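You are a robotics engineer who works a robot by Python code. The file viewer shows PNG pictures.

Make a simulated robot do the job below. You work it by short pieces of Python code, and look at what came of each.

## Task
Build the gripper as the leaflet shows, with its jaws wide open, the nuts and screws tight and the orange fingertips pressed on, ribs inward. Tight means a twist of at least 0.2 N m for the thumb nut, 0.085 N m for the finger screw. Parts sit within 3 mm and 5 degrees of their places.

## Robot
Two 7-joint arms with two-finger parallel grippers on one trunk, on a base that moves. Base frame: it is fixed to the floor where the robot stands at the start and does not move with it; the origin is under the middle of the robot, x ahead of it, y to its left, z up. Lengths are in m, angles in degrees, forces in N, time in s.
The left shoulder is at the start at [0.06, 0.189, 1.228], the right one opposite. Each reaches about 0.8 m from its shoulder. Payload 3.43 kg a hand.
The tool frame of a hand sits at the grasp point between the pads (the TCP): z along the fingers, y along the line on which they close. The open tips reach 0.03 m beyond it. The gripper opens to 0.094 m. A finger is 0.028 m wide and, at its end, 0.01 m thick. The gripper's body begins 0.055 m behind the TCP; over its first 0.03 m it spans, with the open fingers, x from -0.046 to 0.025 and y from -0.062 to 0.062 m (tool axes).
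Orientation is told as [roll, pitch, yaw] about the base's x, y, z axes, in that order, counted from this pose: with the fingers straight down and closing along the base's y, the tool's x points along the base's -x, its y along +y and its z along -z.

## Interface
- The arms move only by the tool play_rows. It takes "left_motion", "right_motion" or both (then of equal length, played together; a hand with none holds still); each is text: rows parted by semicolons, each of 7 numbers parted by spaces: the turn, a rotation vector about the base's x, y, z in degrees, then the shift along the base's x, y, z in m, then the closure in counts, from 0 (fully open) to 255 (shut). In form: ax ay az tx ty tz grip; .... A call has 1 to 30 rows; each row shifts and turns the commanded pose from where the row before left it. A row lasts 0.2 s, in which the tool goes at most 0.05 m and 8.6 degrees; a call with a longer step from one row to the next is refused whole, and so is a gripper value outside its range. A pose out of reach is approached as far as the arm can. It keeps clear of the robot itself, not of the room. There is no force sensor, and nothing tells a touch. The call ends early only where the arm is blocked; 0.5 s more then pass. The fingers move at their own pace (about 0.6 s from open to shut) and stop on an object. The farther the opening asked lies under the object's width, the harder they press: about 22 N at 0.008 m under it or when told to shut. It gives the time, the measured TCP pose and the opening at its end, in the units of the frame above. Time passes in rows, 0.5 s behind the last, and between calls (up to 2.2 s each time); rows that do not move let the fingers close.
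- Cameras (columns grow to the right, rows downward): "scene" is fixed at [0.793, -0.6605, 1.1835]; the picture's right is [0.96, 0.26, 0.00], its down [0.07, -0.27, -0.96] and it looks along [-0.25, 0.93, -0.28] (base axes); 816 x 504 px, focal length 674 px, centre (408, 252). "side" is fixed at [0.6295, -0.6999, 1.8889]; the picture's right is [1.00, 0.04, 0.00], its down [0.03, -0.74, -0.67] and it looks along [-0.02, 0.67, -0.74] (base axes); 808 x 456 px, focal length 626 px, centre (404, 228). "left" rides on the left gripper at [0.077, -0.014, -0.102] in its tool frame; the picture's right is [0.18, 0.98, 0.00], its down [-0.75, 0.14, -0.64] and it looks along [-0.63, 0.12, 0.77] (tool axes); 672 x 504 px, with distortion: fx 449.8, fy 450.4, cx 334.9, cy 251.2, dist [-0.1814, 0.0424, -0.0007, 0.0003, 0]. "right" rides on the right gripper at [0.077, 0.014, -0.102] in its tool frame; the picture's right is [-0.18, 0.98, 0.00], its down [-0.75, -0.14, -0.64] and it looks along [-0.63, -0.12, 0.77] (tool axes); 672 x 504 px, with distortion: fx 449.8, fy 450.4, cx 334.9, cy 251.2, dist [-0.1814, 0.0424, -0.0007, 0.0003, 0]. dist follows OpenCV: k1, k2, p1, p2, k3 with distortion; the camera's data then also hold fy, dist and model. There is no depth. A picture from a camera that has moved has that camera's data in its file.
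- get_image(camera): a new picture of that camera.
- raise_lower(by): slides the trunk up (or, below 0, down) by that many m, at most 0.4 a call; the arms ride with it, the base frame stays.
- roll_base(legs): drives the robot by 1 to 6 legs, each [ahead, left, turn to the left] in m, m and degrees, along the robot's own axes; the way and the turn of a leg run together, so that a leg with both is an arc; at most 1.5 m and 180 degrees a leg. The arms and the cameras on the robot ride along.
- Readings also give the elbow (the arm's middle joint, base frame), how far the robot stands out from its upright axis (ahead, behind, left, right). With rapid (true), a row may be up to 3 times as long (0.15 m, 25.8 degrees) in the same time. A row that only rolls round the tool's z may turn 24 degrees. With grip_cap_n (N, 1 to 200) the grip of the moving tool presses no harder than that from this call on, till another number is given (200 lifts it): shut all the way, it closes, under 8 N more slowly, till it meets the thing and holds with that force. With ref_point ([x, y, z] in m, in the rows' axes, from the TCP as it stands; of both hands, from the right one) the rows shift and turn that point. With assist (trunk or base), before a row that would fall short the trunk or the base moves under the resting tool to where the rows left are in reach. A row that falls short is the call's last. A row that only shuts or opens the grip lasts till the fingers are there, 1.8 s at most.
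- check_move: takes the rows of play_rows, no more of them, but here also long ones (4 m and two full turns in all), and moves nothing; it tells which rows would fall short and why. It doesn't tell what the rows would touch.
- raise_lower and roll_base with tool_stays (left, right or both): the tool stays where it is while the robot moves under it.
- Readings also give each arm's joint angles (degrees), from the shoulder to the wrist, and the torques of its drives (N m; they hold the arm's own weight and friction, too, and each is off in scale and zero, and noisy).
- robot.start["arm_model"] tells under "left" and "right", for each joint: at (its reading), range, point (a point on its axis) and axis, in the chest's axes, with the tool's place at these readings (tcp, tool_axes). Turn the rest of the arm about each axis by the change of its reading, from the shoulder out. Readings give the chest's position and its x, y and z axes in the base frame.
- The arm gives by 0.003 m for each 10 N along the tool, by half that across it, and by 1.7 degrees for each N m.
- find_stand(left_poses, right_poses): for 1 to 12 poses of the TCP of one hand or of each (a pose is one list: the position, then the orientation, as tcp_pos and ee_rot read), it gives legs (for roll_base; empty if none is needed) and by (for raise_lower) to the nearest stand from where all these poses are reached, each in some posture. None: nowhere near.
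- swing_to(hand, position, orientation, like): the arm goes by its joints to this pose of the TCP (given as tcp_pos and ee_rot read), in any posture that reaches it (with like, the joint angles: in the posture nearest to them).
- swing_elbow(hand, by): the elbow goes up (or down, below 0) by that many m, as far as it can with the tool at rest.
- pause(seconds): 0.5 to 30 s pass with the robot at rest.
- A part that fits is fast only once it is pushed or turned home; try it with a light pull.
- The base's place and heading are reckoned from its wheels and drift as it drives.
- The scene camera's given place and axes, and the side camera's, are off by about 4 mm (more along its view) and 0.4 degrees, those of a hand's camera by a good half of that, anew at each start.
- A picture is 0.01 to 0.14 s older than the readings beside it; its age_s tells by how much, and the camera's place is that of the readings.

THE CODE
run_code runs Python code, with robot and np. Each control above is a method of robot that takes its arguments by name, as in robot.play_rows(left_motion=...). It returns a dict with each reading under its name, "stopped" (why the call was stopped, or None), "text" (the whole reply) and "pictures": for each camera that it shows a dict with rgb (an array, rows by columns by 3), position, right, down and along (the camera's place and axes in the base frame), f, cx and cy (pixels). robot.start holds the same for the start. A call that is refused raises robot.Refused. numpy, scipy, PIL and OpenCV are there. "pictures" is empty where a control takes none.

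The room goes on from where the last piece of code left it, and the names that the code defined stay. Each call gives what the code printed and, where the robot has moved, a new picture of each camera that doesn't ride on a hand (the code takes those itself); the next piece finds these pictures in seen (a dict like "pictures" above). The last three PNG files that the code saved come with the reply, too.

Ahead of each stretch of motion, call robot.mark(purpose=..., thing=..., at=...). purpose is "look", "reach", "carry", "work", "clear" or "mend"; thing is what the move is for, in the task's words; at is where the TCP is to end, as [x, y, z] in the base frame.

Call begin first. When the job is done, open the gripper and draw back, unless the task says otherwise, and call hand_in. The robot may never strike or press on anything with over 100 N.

Request:
begin()

```text
The code runs in /workdir/runs/start0.
time: 0.0
left_tcp_pos: [0.3217, 0.4326, 1.0624]
left_ee_rot: [-0.1, 0.1, 0.1]
left_opening: 0.0941
left_joint angles: [43.0, 17.2, 25.0, 104.4, 0.0, 33.5, -43.0]
left_joint torques: [0.18, -9.91, -8.39, -3.04, 0.05, 0.11, -0.01]
left_elbow: [0.1912, 0.3126, 1.4717]
right_tcp_pos: [0.3344, -0.1018, 1.0725]
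right_ee_rot: [-0.1, 0.2, 0.0]
right_opening: 0.094
right_joint angles: [-17.3, 8.3, 22.5, 122.5, 0.0, 26.6, 17.3]
right_joint torques: [0.51, -9.95, -8.84, -3.1, -0.05, -0.01, 0.1]
right_elbow: [0.1874, -0.1509, 1.5046]
trunk travel left (down, up): [-0.8, 0.19]
robot x, y, heading: [-0.0015, 0.0019, -0.1]
stands out: [0.385, 0.23, 0.495, 0.27]
chest position: [0.0015, 0.0012, 1.2268]
chest axes: [[1.0, 0.0, -0.001], [0.0, 1.0, -0.0009], [0.001, 0.0009, 1.0]]
at 0 s; pictures: scene, side
```

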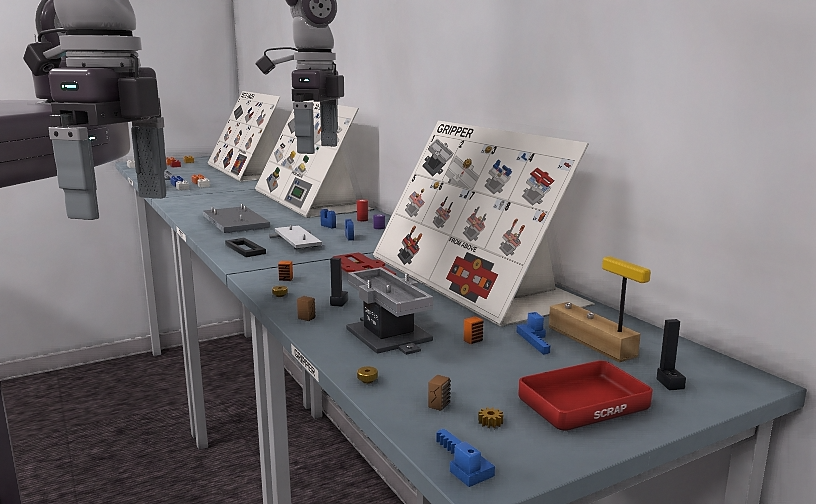

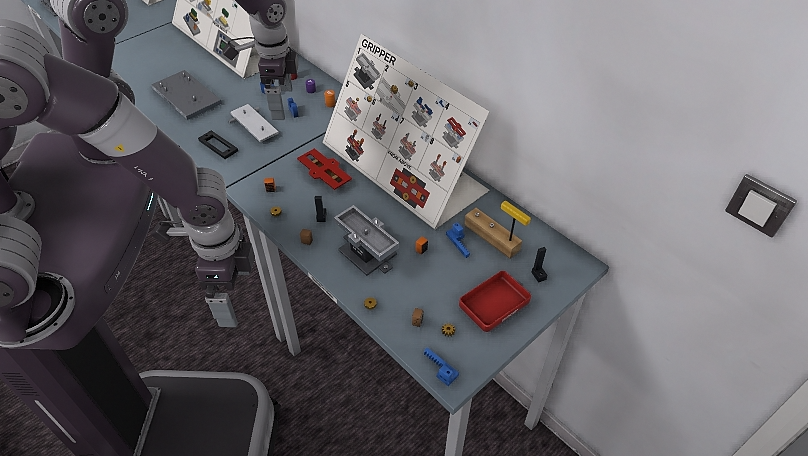

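```python
import numpy as np, cv2
from PIL import Image
print(robot.start.keys())
for k,v in robot.start.items():
    if k not in('pictures','text'): print(k,v)
P=robot.start['pictures']
for c in P: print(c,{k:v for k,v in P[c].items() if k!='rgb'})
def crop(img,x0,y0,x1,y1,s,name):
    a=img[y0:y1,x0:x1]
    a=cv2.resize(a,None,fx=s,fy=s,interpolation=cv2.INTER_CUBIC)
    Image.fromarray(a).save(name)
crop(P['scene']['rgb'],360,110,600,330,5,'a.png')
l=robot.get_image(camera='left'); r=robot.get_image(camera='right')
print(l.keys(), l['pictures'].keys())
Image.fromarray(l['pictures']['left']['rgb']).save('l.png');Image.fromarray(r['pictures']['right']['rgb']).save('r.png')
print({k:v for k,v in l['pictures']['left'].items() if k!='rgb'})
print(l['text'])
```

```text
dict_keys(['stopped', 'text', 'time', 'left_tcp_pos', 'left_ee_rot', 'left_opening', 'left_joint angles', 'left_joint torques', 'left_elbow', 'right_tcp_pos', 'right_ee_rot', 'right_opening', 'right_joint angles', 'right_joint torques', 'right_elbow', 'trunk travel left (down, up)', 'robot x, y, heading', 'stands out', 'chest position', 'chest axes', 'pictures', 'arm_model'])
stopped None
time 0.0
left_tcp_pos [0.3217, 0.4326, 1.0624]
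left_ee_rot [-0.1, 0.1, 0.1]
left_opening 0.0941
left_joint angles [43.0, 17.2, 25.0, 104.4, 0.0, 33.5, -43.0]
left_joint torques [0.18, -9.91, -8.39, -3.04, 0.05, 0.11, -0.01]
left_elbow [0.1912, 0.3126, 1.4717]
right_tcp_pos [0.3344, -0.1018, 1.0725]
right_ee_rot [-0.1, 0.2, 0.0]
right_opening 0.094
right_joint angles [-17.3, 8.3, 22.5, 122.5, 0.0, 26.6, 17.3]
right_joint torques [0.51, -9.95, -8.84, -3.1, -0.05, -0.01, 0.1]
right_elbow [0.1874, -0.1509, 1.5046]
trunk travel left (down, up) [-0.8, 0.19]
robot x, y, heading [-0.0015, 0.0019, -0.1]
stands out [0.385, 0.23, 0.495, 0.27]
chest position [0.0015, 0.0012, 1.2268]
chest axes [[1.0, 0.0, -0.001], [0.0, 1.0, -0.0009], [0.001, 0.0009, 1.0]]
arm_model {'left': {'at': [42.97, 17.2, 24.97, 104.37, 0.0, 33.46, -42.97], 'range': [[-129.0, 129.0], [-18.0, 155.0], [-26.0, 95.0], [2.0, 147.0], [-164.0, 164.0], [-115.0, 55.0], [-172.0, 172.0]], 'point': [[0.0588, 0.1878, -0.0994], [0.0587, 0.1877, 0.0006], [0.0929, 0.2195, 0.1524], [0.1896, 0.3096, 0.2469], [0.2458, 0.3619, 0.1939], [0.3201, 0.4312, 0.0406], [0.3202, 0.4312, -0.0294]], 'axis': [[-0.001, -0.0009, 1.0], [-0.6816, 0.7317, 0.0], [-0.6816, 0.7317, 0.0], [-0.6816, 0.7317, 0.0], [-0.4043, -0.3766, 0.8335], [-0.6816, 0.7318, 0.0], [-0.001, -0.0009, 1.0]], 'slides': [False, False, False, False, False, False, False], 'tcp': [0.3203, 0.4314, -0.1644], 'tool_axes': [[-1.0, 0.0001, -0.001], [0.0001, 1.0, 0.0009], [0.001, 0.0009, -1.0]]}, 'right': {'at': [-17.32, 8.34, 22.51, 122.52, 0.0, 26.63, 17.32], 'range': [[-129.0, 129.0], [-18.0, 155.0], [-26.0, 95.0], [2.0, 147.0], [-164.0, 164.0], [-115.0, 55.0], [-172.0, 172.0]], 'point': [[0.0588, -0.1899, -0.0997], [0.0587, -0.19, 0.0003], [0.0806, -0.1833, 0.1574], [0.1866, -0.1503, 0.2761], [0.2533, -0.1294, 0.2143], [0.3322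, -0.1047, 0.05], [0.3322, -0.1047, -0.02]], 'axis': [[0.001, 0.0009, -1.0], [-0.2977, 0.9546, 0.0006], [-0.2977, 0.9546, 0.0006], [-0.2977, 0.9546, 0.0006], [0.4289, 0.1343, -0.8933], [-0.2978, 0.9546, 0.0006], [0.0011, 0.0009, -1.0]], 'slides': [False, False, False, False, False, False, False], 'tcp': [0.3324, -0.1045, -0.155], 'tool_axes': [[-1.0, -0.0001, -0.0011], [-0.0001, 1.0, 0.0009], [0.0011, 0.0009, -1.0]]}}
scene {'position': array([ 0.793 , -0.6605,  1.1835]), 'right': array([0.9646, 0.2636, 0.    ]), 'down': array([ 0.0726, -0.2658, -0.9613]), 'along': array([-0.2534,  0.9273, -0.2756]), 'f': 673.8, 'cx': 408.0, 'cy': 252.0, 'age_s': 0.026}
right {'position': array([ 0.2578, -0.0887,  1.1729]), 'right': array([ 0.1853,  0.9827, -0.0015]), 'down': array([ 0.7541, -0.1412,  0.6414]), 'along': array([ 0.6301, -0.1199, -0.7672]), 'f': 449.8, 'cx': 334.9, 'cy': 251.2, 'fy': 450.4, 'dist': array([-0.1814,  0.0424, -0.0007,  0.0003,  0.    ]), 'model': 'radial', 'age_s': 0.019}
left {'position': array([0.2436, 0.4208, 1.1639]), 'right': array([-0.1851,  0.9827, -0.0013]), 'down': array([0.7537, 0.1428, 0.6415]), 'along': array([ 0.6306,  0.1177, -0.7671]), 'f': 449.8, 'cx': 334.9, 'cy': 251.2, 'fy': 450.4, 'dist': array([-0.1814,  0.0424, -0.0007,  0.0003,  0.    ]), 'model': 'radial', 'age_s': 0.019}
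side {'position': array([ 0.6295, -0.6999,  1.8889]), 'right': array([0.9993, 0.0361, 0.    ]), 'down': array([ 0.0268, -0.7424, -0.6694]), 'along': array([-0.0242,  0.669 , -0.7429]), 'f': 626.4, 'cx': 404.0, 'cy': 228.0, 'age_s': 0.046}
dict_keys(['stopped', 'text', 'taken', 'pictures']) dict_keys(['left'])
{'position': array([0.2436, 0.4208, 1.1639]), 'right': array([-0.1851,  0.9827, -0.0013]), 'down': array([0.7537, 0.1428, 0.6415]), 'along': array([ 0.6306,  0.1177, -0.7671]), 'f': 449.8, 'cx': 334.9, 'cy': 251.2, 'fy': 450.4, 'dist': array([-0.1814,  0.0424, -0.0007,  0.0003,  0.    ]), 'model': 'radial', 'age_s': 0.019}
taken
at 0 s; pictures: a.png, l.png, r.png
```

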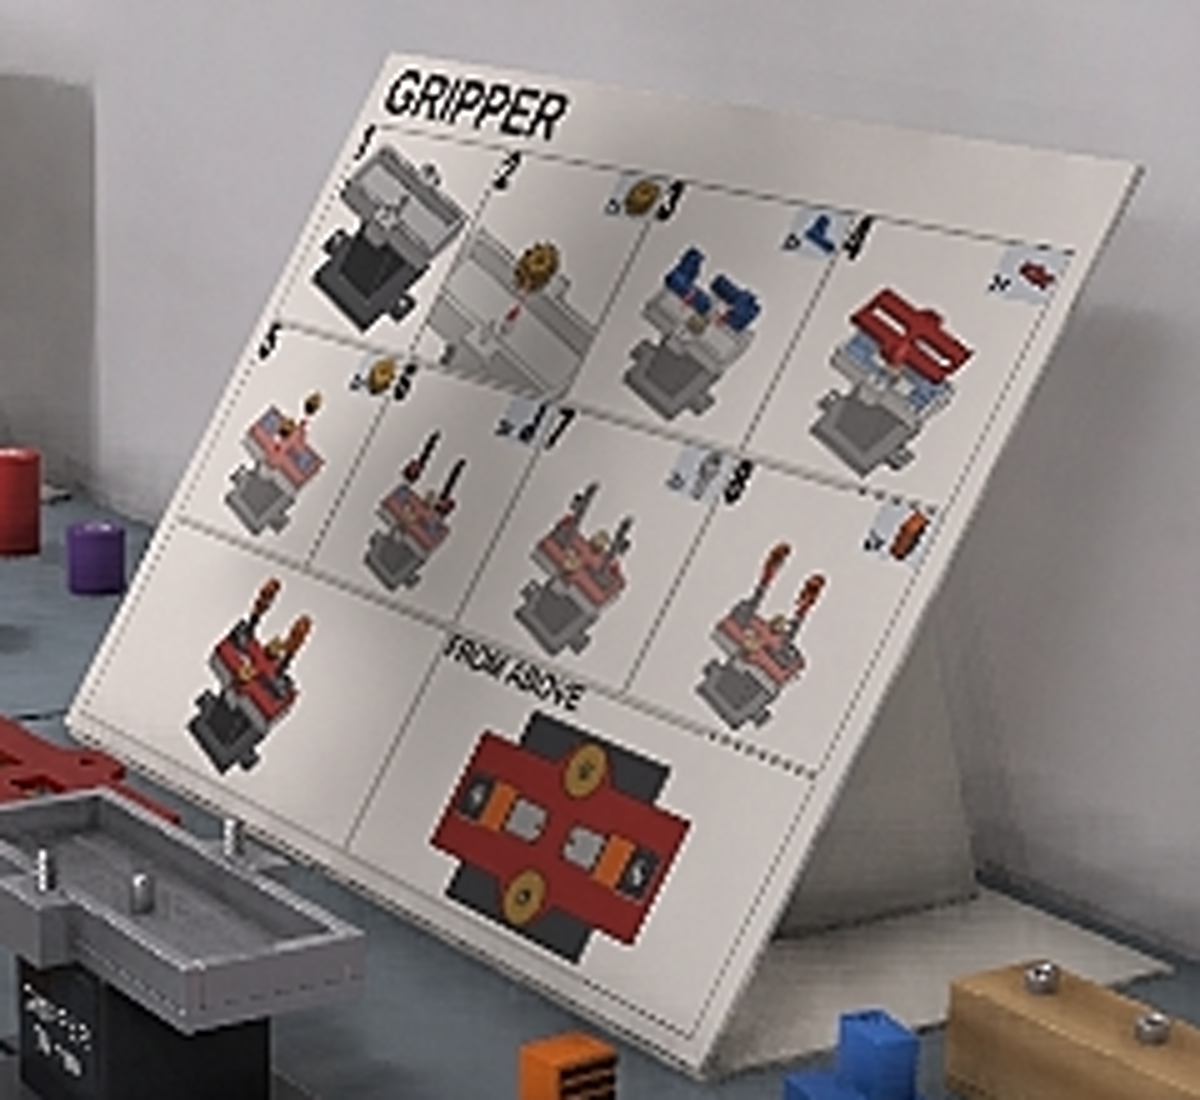

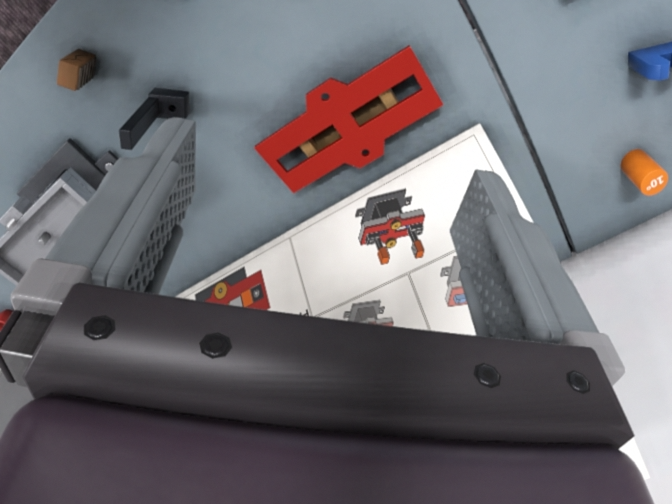

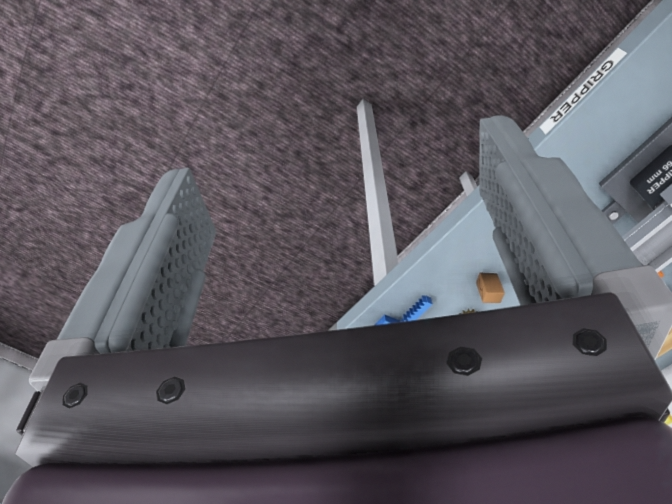

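```python
S0=P['scene']; D0=P['side']; L0=l['pictures']['left']; R0=r['pictures']['right']
crop(S0['rgb'],250,230,500,400,5,'a.png')
crop(S0['rgb'],410,240,710,500,4,'b.png')
crop(D0['rgb'],240,130,580,410,4,'c.png')
```

```text
at 0 s; pictures: a.png, b.png, c.png
```

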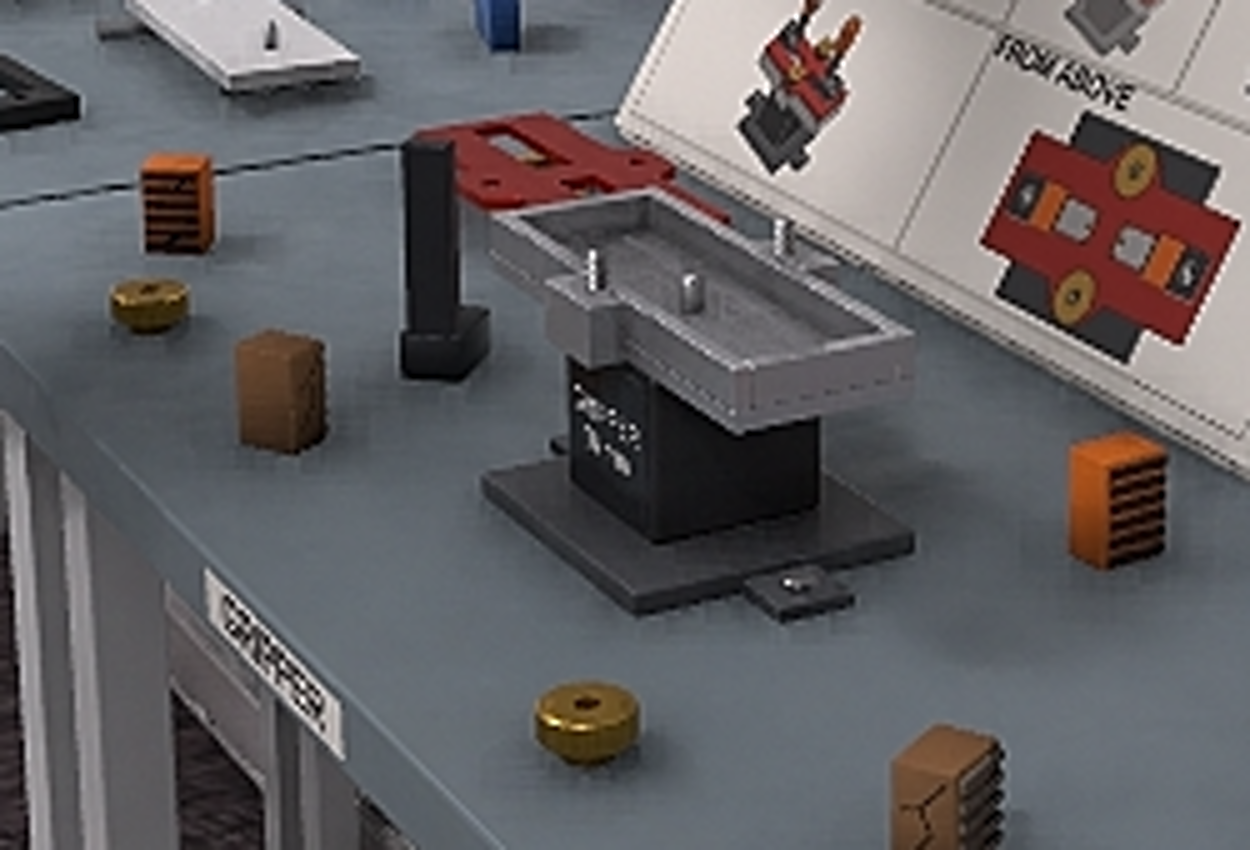

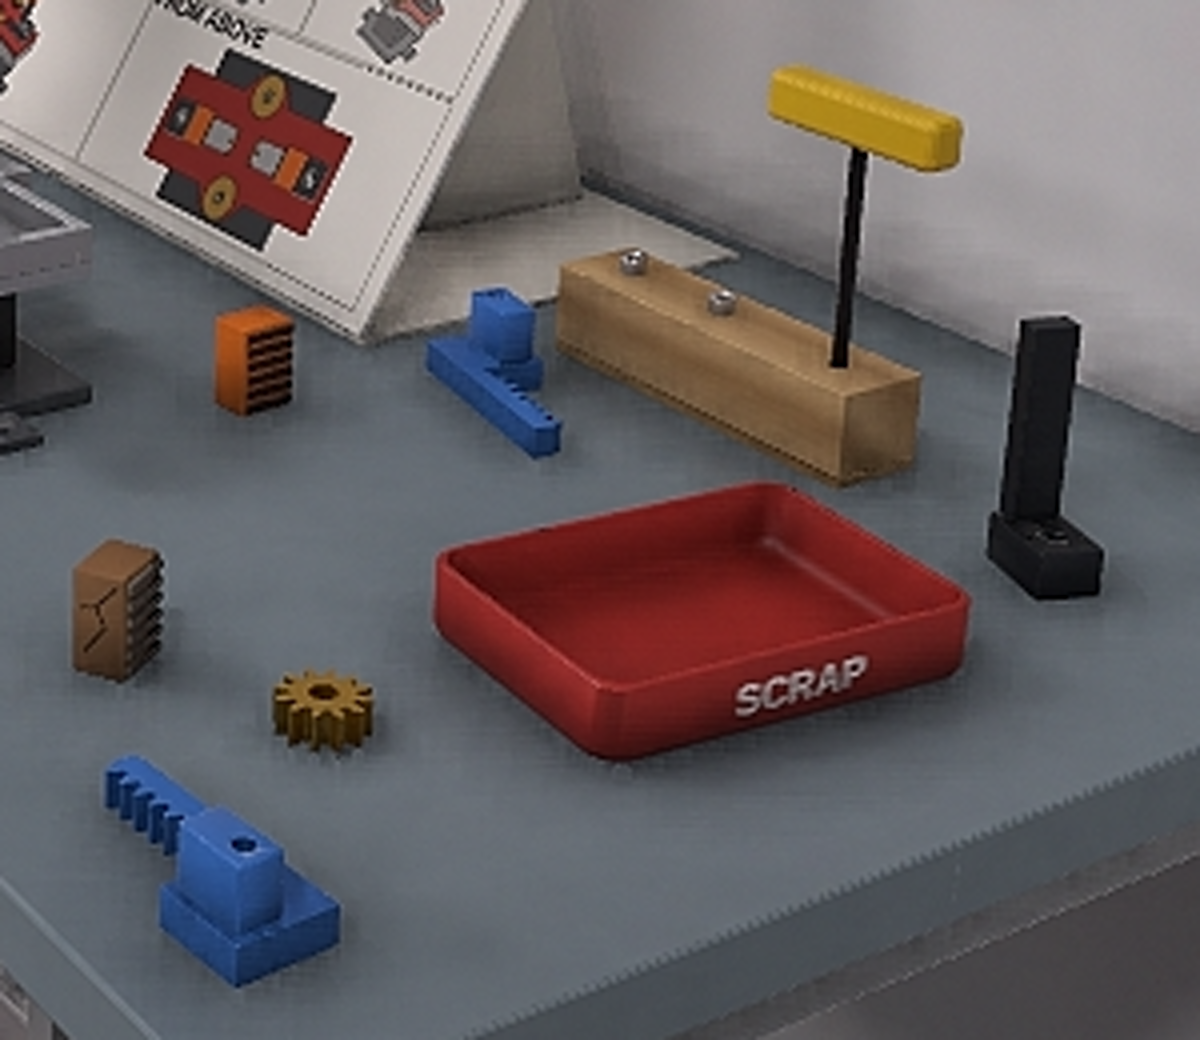

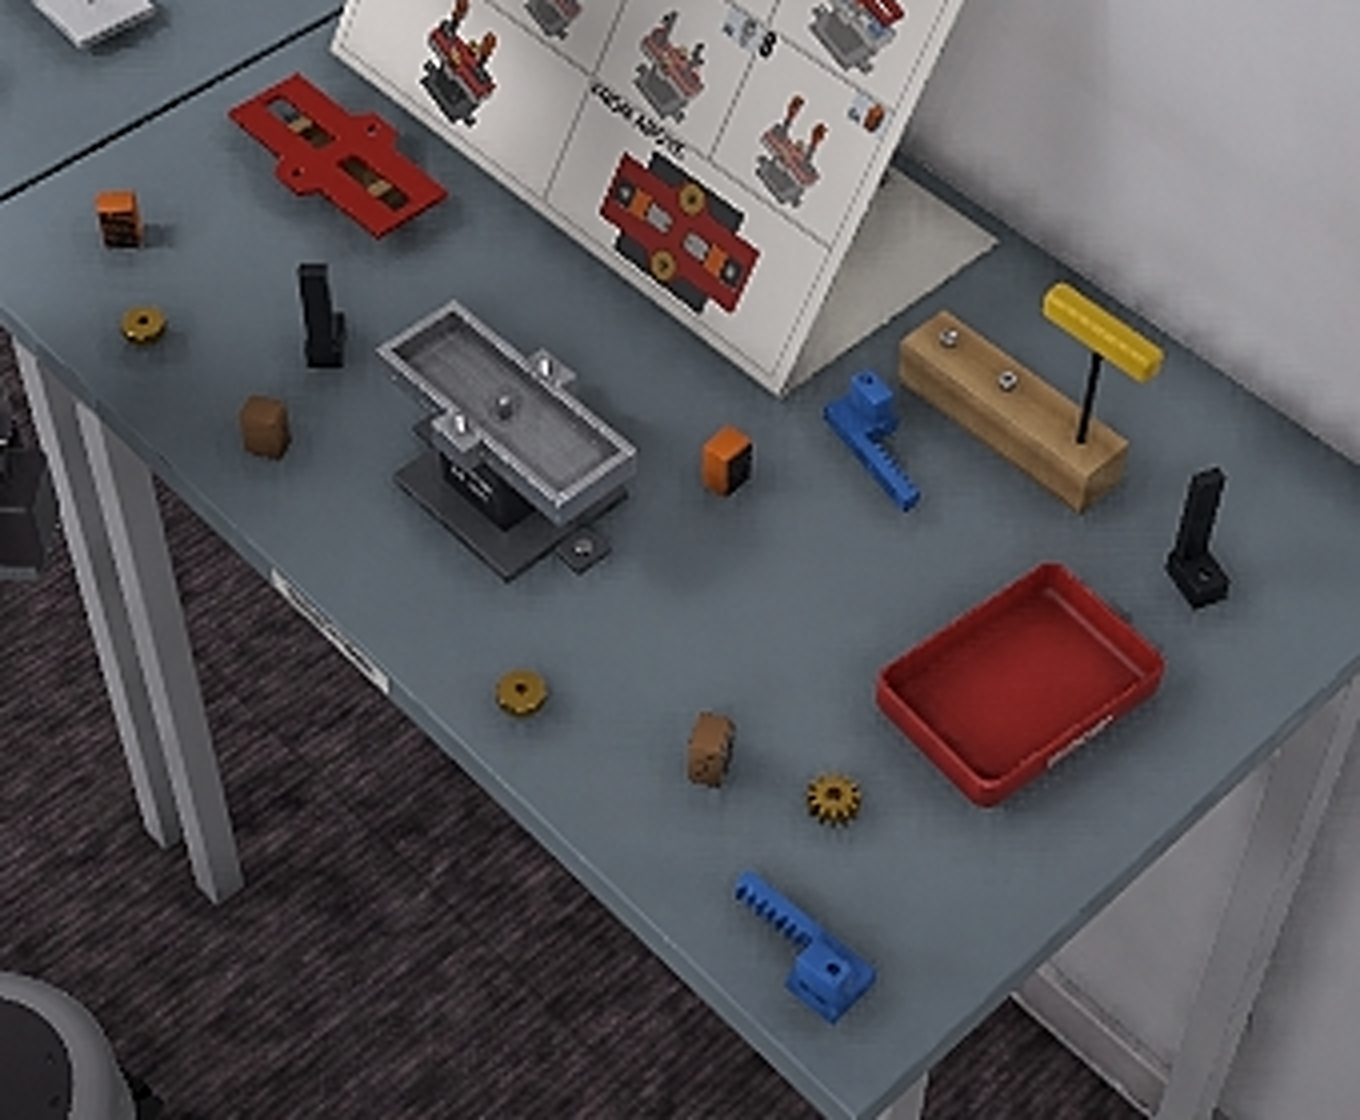

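```python
from scipy.spatial.transform import Rotation as Rot
from scipy.optimize import least_squares
np.set_printoptions(precision=4,suppress=True,linewidth=160)
def camR(c): return np.array([c['right'],c['down'],c['along']],float)
def ray(c,u,v):
    fx=c['f'];fy=c.get('fy',fx)
    if 'dist' in c:
        K=np.array([[fx,0,c['cx']],[0,fy,c['cy']],[0,0,1.]])
        p=cv2.undistortPointsIter(np.array([[[u,v]]],float),K,np.array(c['dist']),None,None,(3,50,1e-9))[0,0]
    else: p=[(u-c['cx'])/fx,(v-c['cy'])/fy]
    d=camR(c).T@np.array([p[0],p[1],1.]); return np.array(c['position'],float),d/np.linalg.norm(d)
def proj(c,X):
    X=np.atleast_2d(X); q=(X-np.array(c['position']))@camR(c).T
    x=q[:,0]/q[:,2];y=q[:,1]/q[:,2]
    if 'dist' in c:
        k1,k2,p1,p2,k3=c['dist'];r2=x*x+y*y;g=1+k1*r2+k2*r2**2+k3*r2**3
        x,y=x*g+2*p1*x*y+p2*(r2+2*x*x),y*g+p1*(r2+2*y*y)+2*p2*x*y
    return np.stack([c['f']*x+c['cx'],c.get('fy',c['f'])*y+c['cy']],1)
def tri(*obs):
    A=np.zeros((3,3));b=np.zeros(3)
    for c,(u,v) in obs:
        o,d=ray(c,u,v);M=np.eye(3)-np.outer(d,d);A+=M;b+=M@o
    X=np.linalg.solve(A,b)
    return X,[np.round(proj(c,X)[0]-np.array(p),1) for c,p in obs]
def onz(c,u,v,z):
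    o,d=ray(c,u,v);return o+d*(z-o[2])/d[2]
ca=lambda x,y:(250+(x+.5)/5-.5,230+(y+.5)/5-.5)
cb=lambda x,y:(410+(x+.5)/4-.5,240+(y+.5)/4-.5)
cc=lambda x,y:(240+(x+.5)/4-.5,130+(y+.5)/4-.5)
pts={'axle':(ca(692,277),cc(504,399)),'studF':(ca(594,252),cc(460,417)),'studB':(ca(782,220),cc(546,360)),
'hFR':(ca(738,368),cc(560,503)),'hBR':(ca(914,332),cc(635,452)),'hFL':(ca(489,218),cc(377,350)),'hBL':(ca(657,188),cc(454,300)),
'nutR':(ca(587,703),cc(521,688)),'nutL':(ca(150,290),cc(143,320)),'gear':(cb(323,692),cc(834,794)),'rackR':(cb(243,845),cc(833,968)),
'rackB':(cb(497,292),cc(869,379)),'scr1':(cb(633,256),cc(949,335)),'scr2':(cb(721,296),cc(1008,378)),'keyhole':(cb(839,366),cc(1081,441)),
'keytop':(cb(866,100),cc(1103,322)),'fingR':(cb(1050,320),cc(1211,472)),'fingL':(ca(428,143),cc(313,269)),'tipR':(cb(255,315),cc(727,442)),'tipL':(ca(177,160),cc(117,199)),
'leafBR':(cb(362,343),cc(782,397)),'leafBL':(ca(617,132),cc(332,50)),'tabcorner':((806,390),(608,266)),'baseFR':(ca(637,612),cc(507,580)),'leafTL':((438,121),(360,34)),'leafTR':((589,143),(490,111))}
W={}
for k,(a,b) in pts.items():
    X,e=tri((S0,a),(D0,b));W[k]=X;print(k,X,e)
```

```text
axle [0.5181 0.2138 0.8702] [array([-4.2,  1.1]), array([ 2.6, -1.1])]
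studF [0.4973 0.1878 0.8841] [array([-4.4,  1.1]), array([ 2.7, -1.2])]
studB [0.5404 0.2305 0.8841] [array([-4.1,  1. ]), array([ 2.6, -1. ])]
hFR [0.5535 0.1394 0.8725] [array([-4.5,  1.1]), array([ 2.7, -1.1])]
hBR [0.5921 0.1748 0.8739] [array([-4.8,  1.1]), array([ 2.9, -1.1])]
hFL [0.4445 0.2467 0.8715] [array([-3.8,  1. ]), array([ 2.4, -1.1])]
hBL [0.4846 0.2861 0.8724] [array([-4.1,  1. ]), array([ 2.6, -1.1])]
nutR [0.5352 0.0666 0.8074] [array([-4.5,  1.3]), array([ 2.5, -1.2])]
nutL [0.2905 0.326  0.8078] [array([-3.7,  1.1]), array([ 2.4, -1.3])]
gear [0.6994 0.0072 0.8054] [array([-5.1,  1. ]), array([ 2.7, -0.9])]
rackR [ 0.6964 -0.1018  0.8234] [array([-5.6,  1.2]), array([ 2.7, -1. ])]
rackB [0.7217 0.2745 0.8265] [array([-4.2,  0.7]), array([ 2.5, -0.6])]
scr1 [0.7682 0.3026 0.835 ] [array([-4.3,  0.6]), array([ 2.6, -0.5])]
scr2 [0.8002 0.2699 0.8349] [array([-4.3,  0.6]), array([ 2.6, -0.4])]
keyhole [0.8394 0.2283 0.8293] [array([-4.8,  0.5]), array([ 2.7, -0.4])]
keytop [0.84   0.2318 0.9221] [array([-5.1,  0.6]), array([ 3. , -0.4])]
fingR [0.8968 0.1681 0.8754] [array([-4.6,  0.4]), array([ 2.5, -0.2])]
fingL [0.4018 0.3056 0.8748] [array([-3.7,  1. ]), array([ 2.5, -1.1])]
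tipR [0.6412 0.2225 0.8287] [array([-4.4,  0.9]), array([ 2.7, -0.9])]
tipL [0.2631 0.4083 0.828 ] [array([-3.4,  1. ]), array([ 2.3, -1.2])]
leafBR [0.6724 0.2858 0.7967] [array([-3.7,  0.7]), array([ 2.3, -0.7])]
leafBL [0.3704 0.5907 0.7954] [array([-3.2,  0.8]), array([ 2.3, -0.9])]
tabcorner [1.06   0.1892 0.7926] [array([-6.2, -0.2]), array([3. , 0.2])]
baseFR [0.5216 0.1476 0.795 ] [array([-4.5,  1.2]), array([ 2.6, -1.2])]
leafTL [0.4782 0.6914 1.0605] [array([-4. ,  0.9]), array([ 3.2, -1. ])]
leafTR [0.7807 0.3911 1.0608] [array([-4.4,  0.8]), array([ 2.9, -0.5])]
at 0 s; pictures: none, as the robot has not moved
```

```python
def rectify(c,O,ex,ey,w,h,res):
    xs,ys=np.meshgrid(np.arange(int(w/res))*res,np.arange(int(h/res))*res)
    X=O+xs[...,None]*ex+ys[...,None]*ey
    p=proj(c,X.reshape(-1,3)).reshape(xs.shape+(2,)).astype(np.float32)
    return cv2.remap(c['rgb'],p[...,0],p[...,1],cv2.INTER_CUBIC)
def hom(img,src,w,h):
    H=cv2.getPerspectiveTransform(np.float32(src),np.float32([[0,0],[w,0],[w,h],[0,h]]))
    return cv2.warpPerspective(img,H,(w,h),flags=cv2.INTER_CUBIC)
Image.fromarray(hom(S0['rgb'],[(438,121),(589,143),cb(362,343),ca(617,132)],1300,920)).save('a.png')
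crop(D0['rgb'],0,0,340,456,2.5,'b.png')
eu=np.array([.7071,-.7071,0]);ev=np.array([.7071,.7071,0])
for n,p in dict(tabFR=(453,413),tabFL=(227,189),tabBR=(608,266)).items():
    X=onz(D0,*p,0.79);print(n,X,X@eu,X@ev)
for n,p in dict(legL=(295,354),legL2=(280,341),legBR=(533,429)).items():
    X=onz(D0,*p,0.0);print(n,X,X@eu,X@ev)
for z in(0.2,0.3):print(onz(D0,265,380,z),onz(D0,200,371,z),onz(D0,275,410,z))
```

```text
tabFR [ 0.7018 -0.1712  0.79  ] 0.617277146500461 0.3752086797099408
tabFL [0.1465 0.405  0.79  ] -0.1827844032226245 0.3899002752453419
tabBR [1.0543 0.1917 0.79  ] 0.60991869937732 0.8810499241654723
legL [0.2147 0.4051 0.    ] -0.13464765214522 0.43831022602153813
legL2 [0.1545 0.4547 0.    ] -0.2122919964903854 0.43078486091998824
legBR [1.0046 0.1644 0.    ] 0.5941235788910225 0.8266190472530554
[0.1828 0.1971 0.2   ] [-0.0182  0.2198  0.2   ] [0.2291 0.1034 0.2   ]
[0.2093 0.144  0.3   ] [0.0201 0.1653 0.3   ] [0.2529 0.0558 0.3   ]
at 0 s; pictures: a.png, b.png
```

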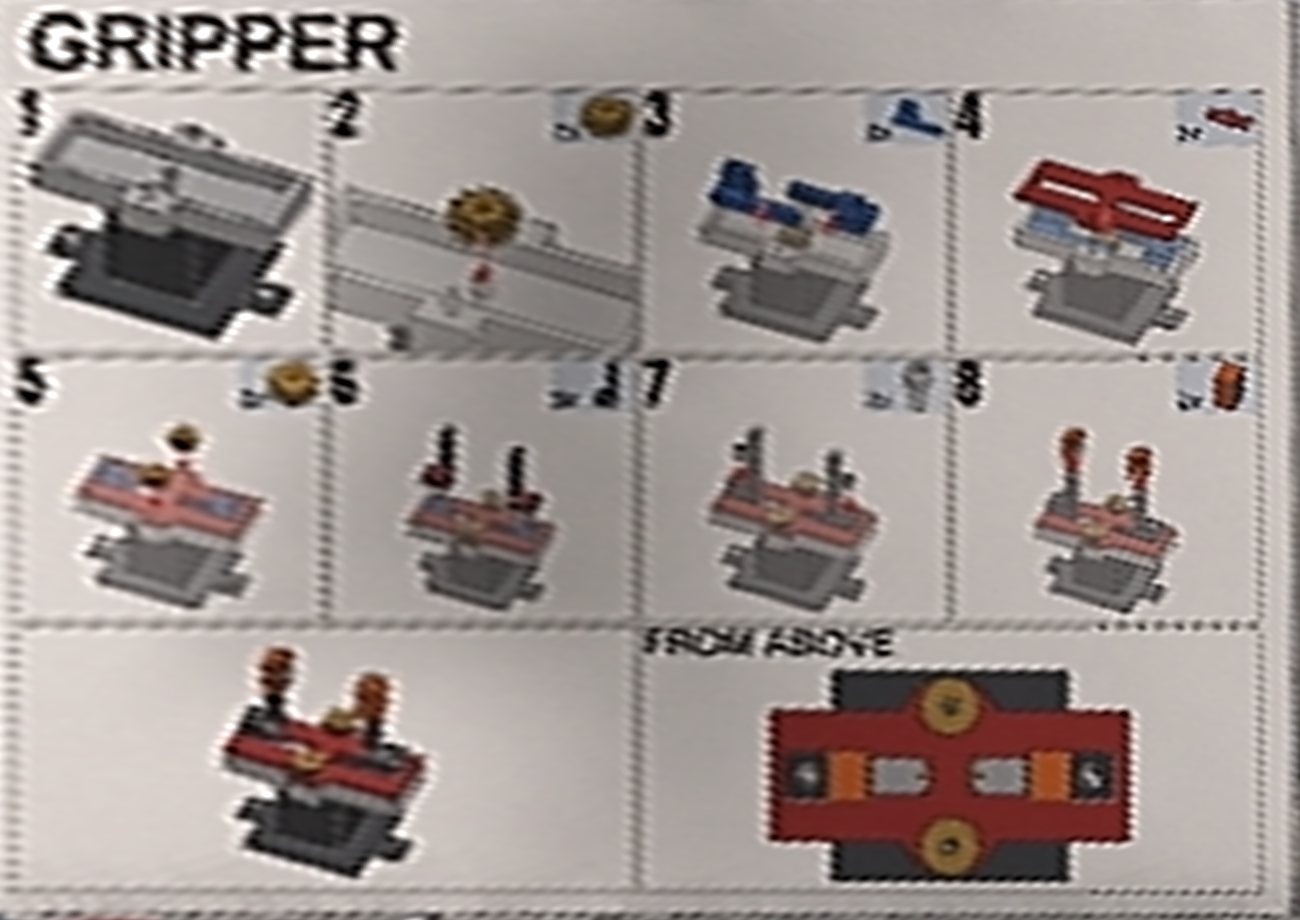

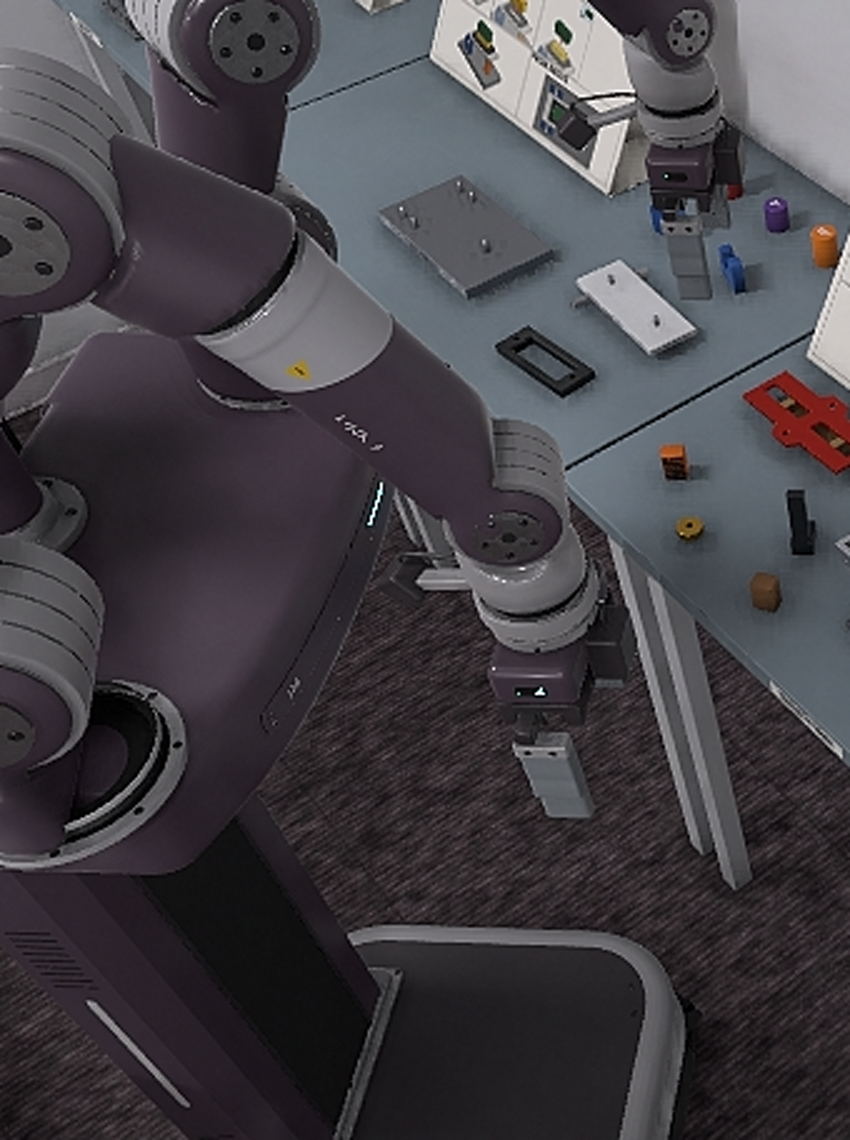

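```python
AM=robot.start['arm_model']
R_down=np.diag([-1.,1,-1])
def Rtool(rpy): return Rot.from_euler('xyz',rpy,degrees=True).as_matrix()@R_down
def fk(h,q):
    m=AM[h];R=np.eye(3);t=np.zeros(3)
    for i in range(7):
        a=np.array(m['axis'][i]);a=a/np.linalg.norm(a);p=np.array(m['point'][i]);Ri=Rot.from_rotvec(a*np.radians(q[i]-m['at'][i])).as_matrix()
        t=t+R@(p-Ri@p);R=R@Ri
    return R@np.array(m['tcp'])+t,R@np.array(m['tool_axes']).T
def ik(h,p,R,q0=None):
    m=AM[h];q0=np.array(m['at'] if q0 is None else q0,float);rg=np.array(m['range'])
    def f(q):
        pp,RR=fk(h,q);return np.r_[(pp-p)*1000,Rot.from_matrix(RR@R.T).as_rotvec()*200,(q-q0)*1e-3]
    s=least_squares(f,np.clip(q0,rg[:,0]+1e-3,rg[:,1]-1e-3),bounds=(rg[:,0],rg[:,1]));return s.x,np.linalg.norm(s.fun[:6])
print(tri((S0,(92,138)),(D0,(150.5,201.5))))
tg={'right':dict(gear=(.489,.5,.825),rackR=(.564,.42,.84),rackB=(.316,.704,.84),scr1=(.329,.757,.86),key=(.43,.755,.94),keyup=(.43,.755,1.0),fingR=(.515,.753,.89),nutR=(.331,.425,.83),hous=(.215,.517,.89),housK=(.155,.517,1.06),housK2=(.275,.517,1.06)),
'left':dict(cover=(-.07,.59,.83),nutL=(-.025,.436,.83),tipL=(-.103,.475,.845),fingL=(.068,.5,.89),hous=(.215,.517,.89),tip=(.17,.517,1.02))}
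for dz in(0,-.08,-.12):
  print('dz',dz)
  for h in tg:
    for n,(u,v,z) in tg[h].items():
        p=np.array([v-.16,-(u-.215),z-1.2268-dz]);q,e=ik(h,p,R_down);print(' ',h,n,np.round(q),round(e,2))
def uvz(u,v,z): return u*eu+v*ev+np.array([0,0,z])
print(robot.find_stand(left_poses=[list(uvz(*t))+[0,0,45] for t in tg['left'].values()],right_poses=[list(uvz(*t))+[0,0,45] for t in tg['right'].values()])['text'])
```

```text
(array([0.1506, 0.0831, 1.0818]), [array([-8.2,  1.9]), array([ 5. , -3.2])])
dz 0
  right gear [ 17.  51.  36.  98.   1.  -5. -17.] 0.0
  right rackR [ 38.  44.  42. 104.   0. -10. -39.] 0.0
  right rackB [-10.  75.   9.  63.  -0.  34.  10.] 0.0
  right scr1 [-8. 85.  0. 47. -0. 48.  8.] 0.0
  right key [ 3. 69.  4. 58. -0. 49. -3.] 0.0
  right keyup [ 3. 62.  3. 61. -0. 54. -3.] 0.0
  right fingR [ 12.  80.   1.  50.  -0.  49. -12.] 0.0
  right nutR [-20.  43.  48. 106.   0. -17.  20.] 0.0
  right hous [-32.  44.  28.  98.  -0.  10.  33.] 0.0
  right housK [-40.  26.  17. 101.  -0.  36.  40.] 0.0
  right housK2 [-24.  16.  21. 115.  -0.  29.  24.] 0.0
  left cover [ 15.  56.  31.  81.   0.  12. -15.] 0.0
  left nutL [ 13.  40.  54. 101.  -0. -14. -13.] 0.0
  left tipL [ 27.  42.  44.  97.  -0.  -3. -27.] 0.0
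  left fingL [ -8.  33.  43. 104.  26.   0. -17.] 0.0
  left hous [-32.  41.  35.  93.   0.  11.  32.] 0.0
  left tip [-26.  18.  30. 108.   0.  24.  25.] 0.0
dz -0.08
  right gear [ 17.  38.  30. 112. -17.   0.   0.] 0.0
  right rackR [ 38.  30.  36. 117.   1.  -4. -40.] 0.0
  right rackB [-10.  62.  10.  71.  -0.  37.  10.] 0.0
  right scr1 [-8. 71.  2. 56. -0. 51.  8.] 0.0
  right key [ 3. 63. -5. 67. -0. 55. -3.] 0.0
  right keyup [  3.  58. -12.  76.  -0.  55.  -3.] 11.92
  right fingR [ 12.  68.   2.  57.  -0.  53. -12.] 0.0
  right nutR [-20.  26.  46. 118.   0. -10.  20.] 0.0
  right hous [-32.  32.  25. 105.  -0.  19.  33.] 0.0
  right housK [-40.  19.  12. 100.   0.  49.  40.] 0.0
  right housK2 [-24.   8.  15. 114.  -0.  43.  24.] 0.0
  left cover [ 15.  42.  31.  90.   0.  18. -15.] 0.0
  left nutL [ 14.  23.  50. 114.  -0.  -7. -13.] 0.0
  left tipL [ 27.  27.  41. 108.   0.   5. -27.] 0.0
  left fingL [ -8.  19.  38. 113.   0.  10.   8.] 0.0
  left hous [-32.  28.  32. 101.   0.  20.  32.] 0.0
  left tip [-26.   9.  23. 110.   0.  37.  25.] 0.0
dz -0.12
  right gear [ 17.  28.  33. 113.  -1.   6. -16.] 0.0
  right rackR [ 38.  28.  26. 127. -28.   0. -11.] 0.0
  right rackB [-10.  56.  10.  73.  -0.  41.  10.] 0.0
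  right scr1 [-8. 66.  2. 58. -0. 54.  8.] 0.0
  right key [  3.  61. -12.  74.  -0.  55.  -3.] 7.47
  right keyup [  3.  53. -12.  79.  -0.  55.  -3.] 21.86
  right fingR [ 12.  70. -12.  67.  -0.  55. -12.] 1.66
  right nutR [-20.  18.  42. 124.   0.  -4.  19.] 0.0
  right hous [-32.  26.  23. 107.  -0.  24.  33.] 0.0
  right housK [-40.  24.  -5. 106.   0.  55.  40.] 0.0
  right housK2 [-24.   5.  12. 112.  -0.  51.  24.] 0.0
  left cover [ 15.  36.  29.  93.   0.  22. -15.] 0.0
  left nutL [ 14.  16.  44. 122.  -1.  -2. -13.] 0.0
  left tipL [ 27.  20.  38. 112.   0.  10. -27.] 0.0
  left fingL [ -8.  13.  34. 117.   0.  16.   8.] 0.0
  left hous [-32.  23.  29. 103.   0.  25.  32.] 0.0
  left tip [-26.   6.  20. 110.   0.  45.  25.] 0.0
legs: [[0.375, -0.075, 0.0], [0.0, 0.0, 60.0]]
by: 0.0
at 0 s; pictures: scene, side
```

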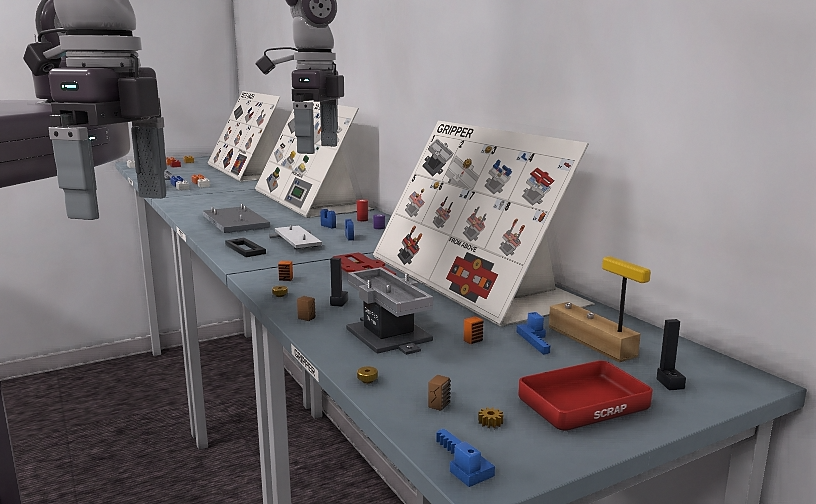

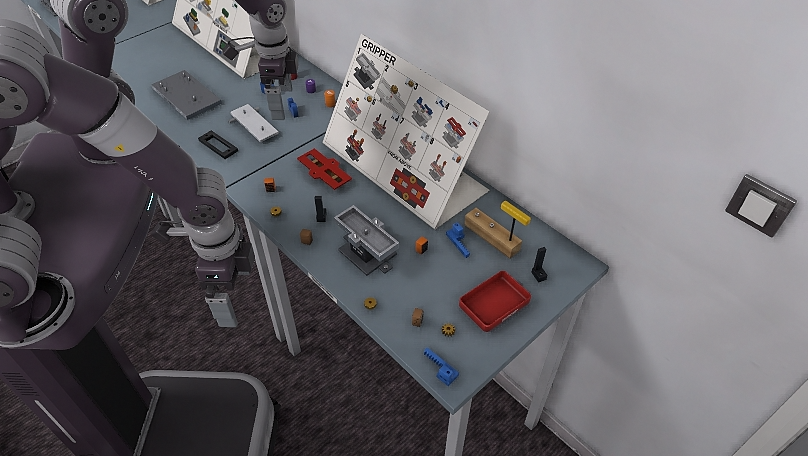

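```python
robot.mark(purpose='reach',thing='gripper kit on the bench',at=[0.566,0.118,1.07])
res=robot.roll_base(legs=[[0.227,-0.145,45]])
print(res['text'])
LOG=[]
def snap(h,rd,name=None):
    c=dict(robot.get_image(camera=h)['pictures'][h]);c['hand']=h
    if h in('left','right'):
        c['tcp']=np.array(rd[h+'_tcp_pos']);c['rpy']=np.array(rd[h+'_ee_rot']);c['open']=rd[h+'_opening']
    LOG.append(c);c['id']=len(LOG)-1
    if name: Image.fromarray(c['rgb']).save(name)
    return c
L1=snap('left',res,'l.png');R1=snap('right',res,'r.png')
```

```text
time: 2.9
left_tcp_pos: [0.1816, 0.4873, 1.0604]
left_ee_rot: [-0.1, 0.1, 44.6]
left_opening: 0.0941
left_joint angles: [42.9, 17.3, 25.0, 104.3, 0.0, 33.6, -42.9]
left_joint torques: [0.25, -10.03, -8.44, -2.97, -0.01, 0.11, -0.02]
left_elbow: [0.1754, 0.3089, 1.4737]
right_tcp_pos: [0.5685, 0.1146, 1.072]
right_ee_rot: [-0.2, 0.2, 44.7]
right_opening: 0.094
right_joint angles: [-17.3, 8.4, 22.5, 122.5, -0.1, 26.8, 17.4]
right_joint torques: [0.36, -10.34, -8.88, -2.95, -0.04, 0.0, 0.07]
right_elbow: [0.4946, -0.0232, 1.505]
trunk travel left (down, up): [-0.8, 0.19]
robot x, y, heading: [0.2581, -0.0474, 44.9]
stands out: [0.386, 0.256, 0.495, 0.27]
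chest position: [0.2573, -0.0468, 1.2275]
chest axes: [[0.711, 0.7032, -0.0016], [-0.7032, 0.711, -0.0008], [0.0006, 0.0016, 1.0]]
at 3 s; pictures: scene, side, l.png, r.png
```

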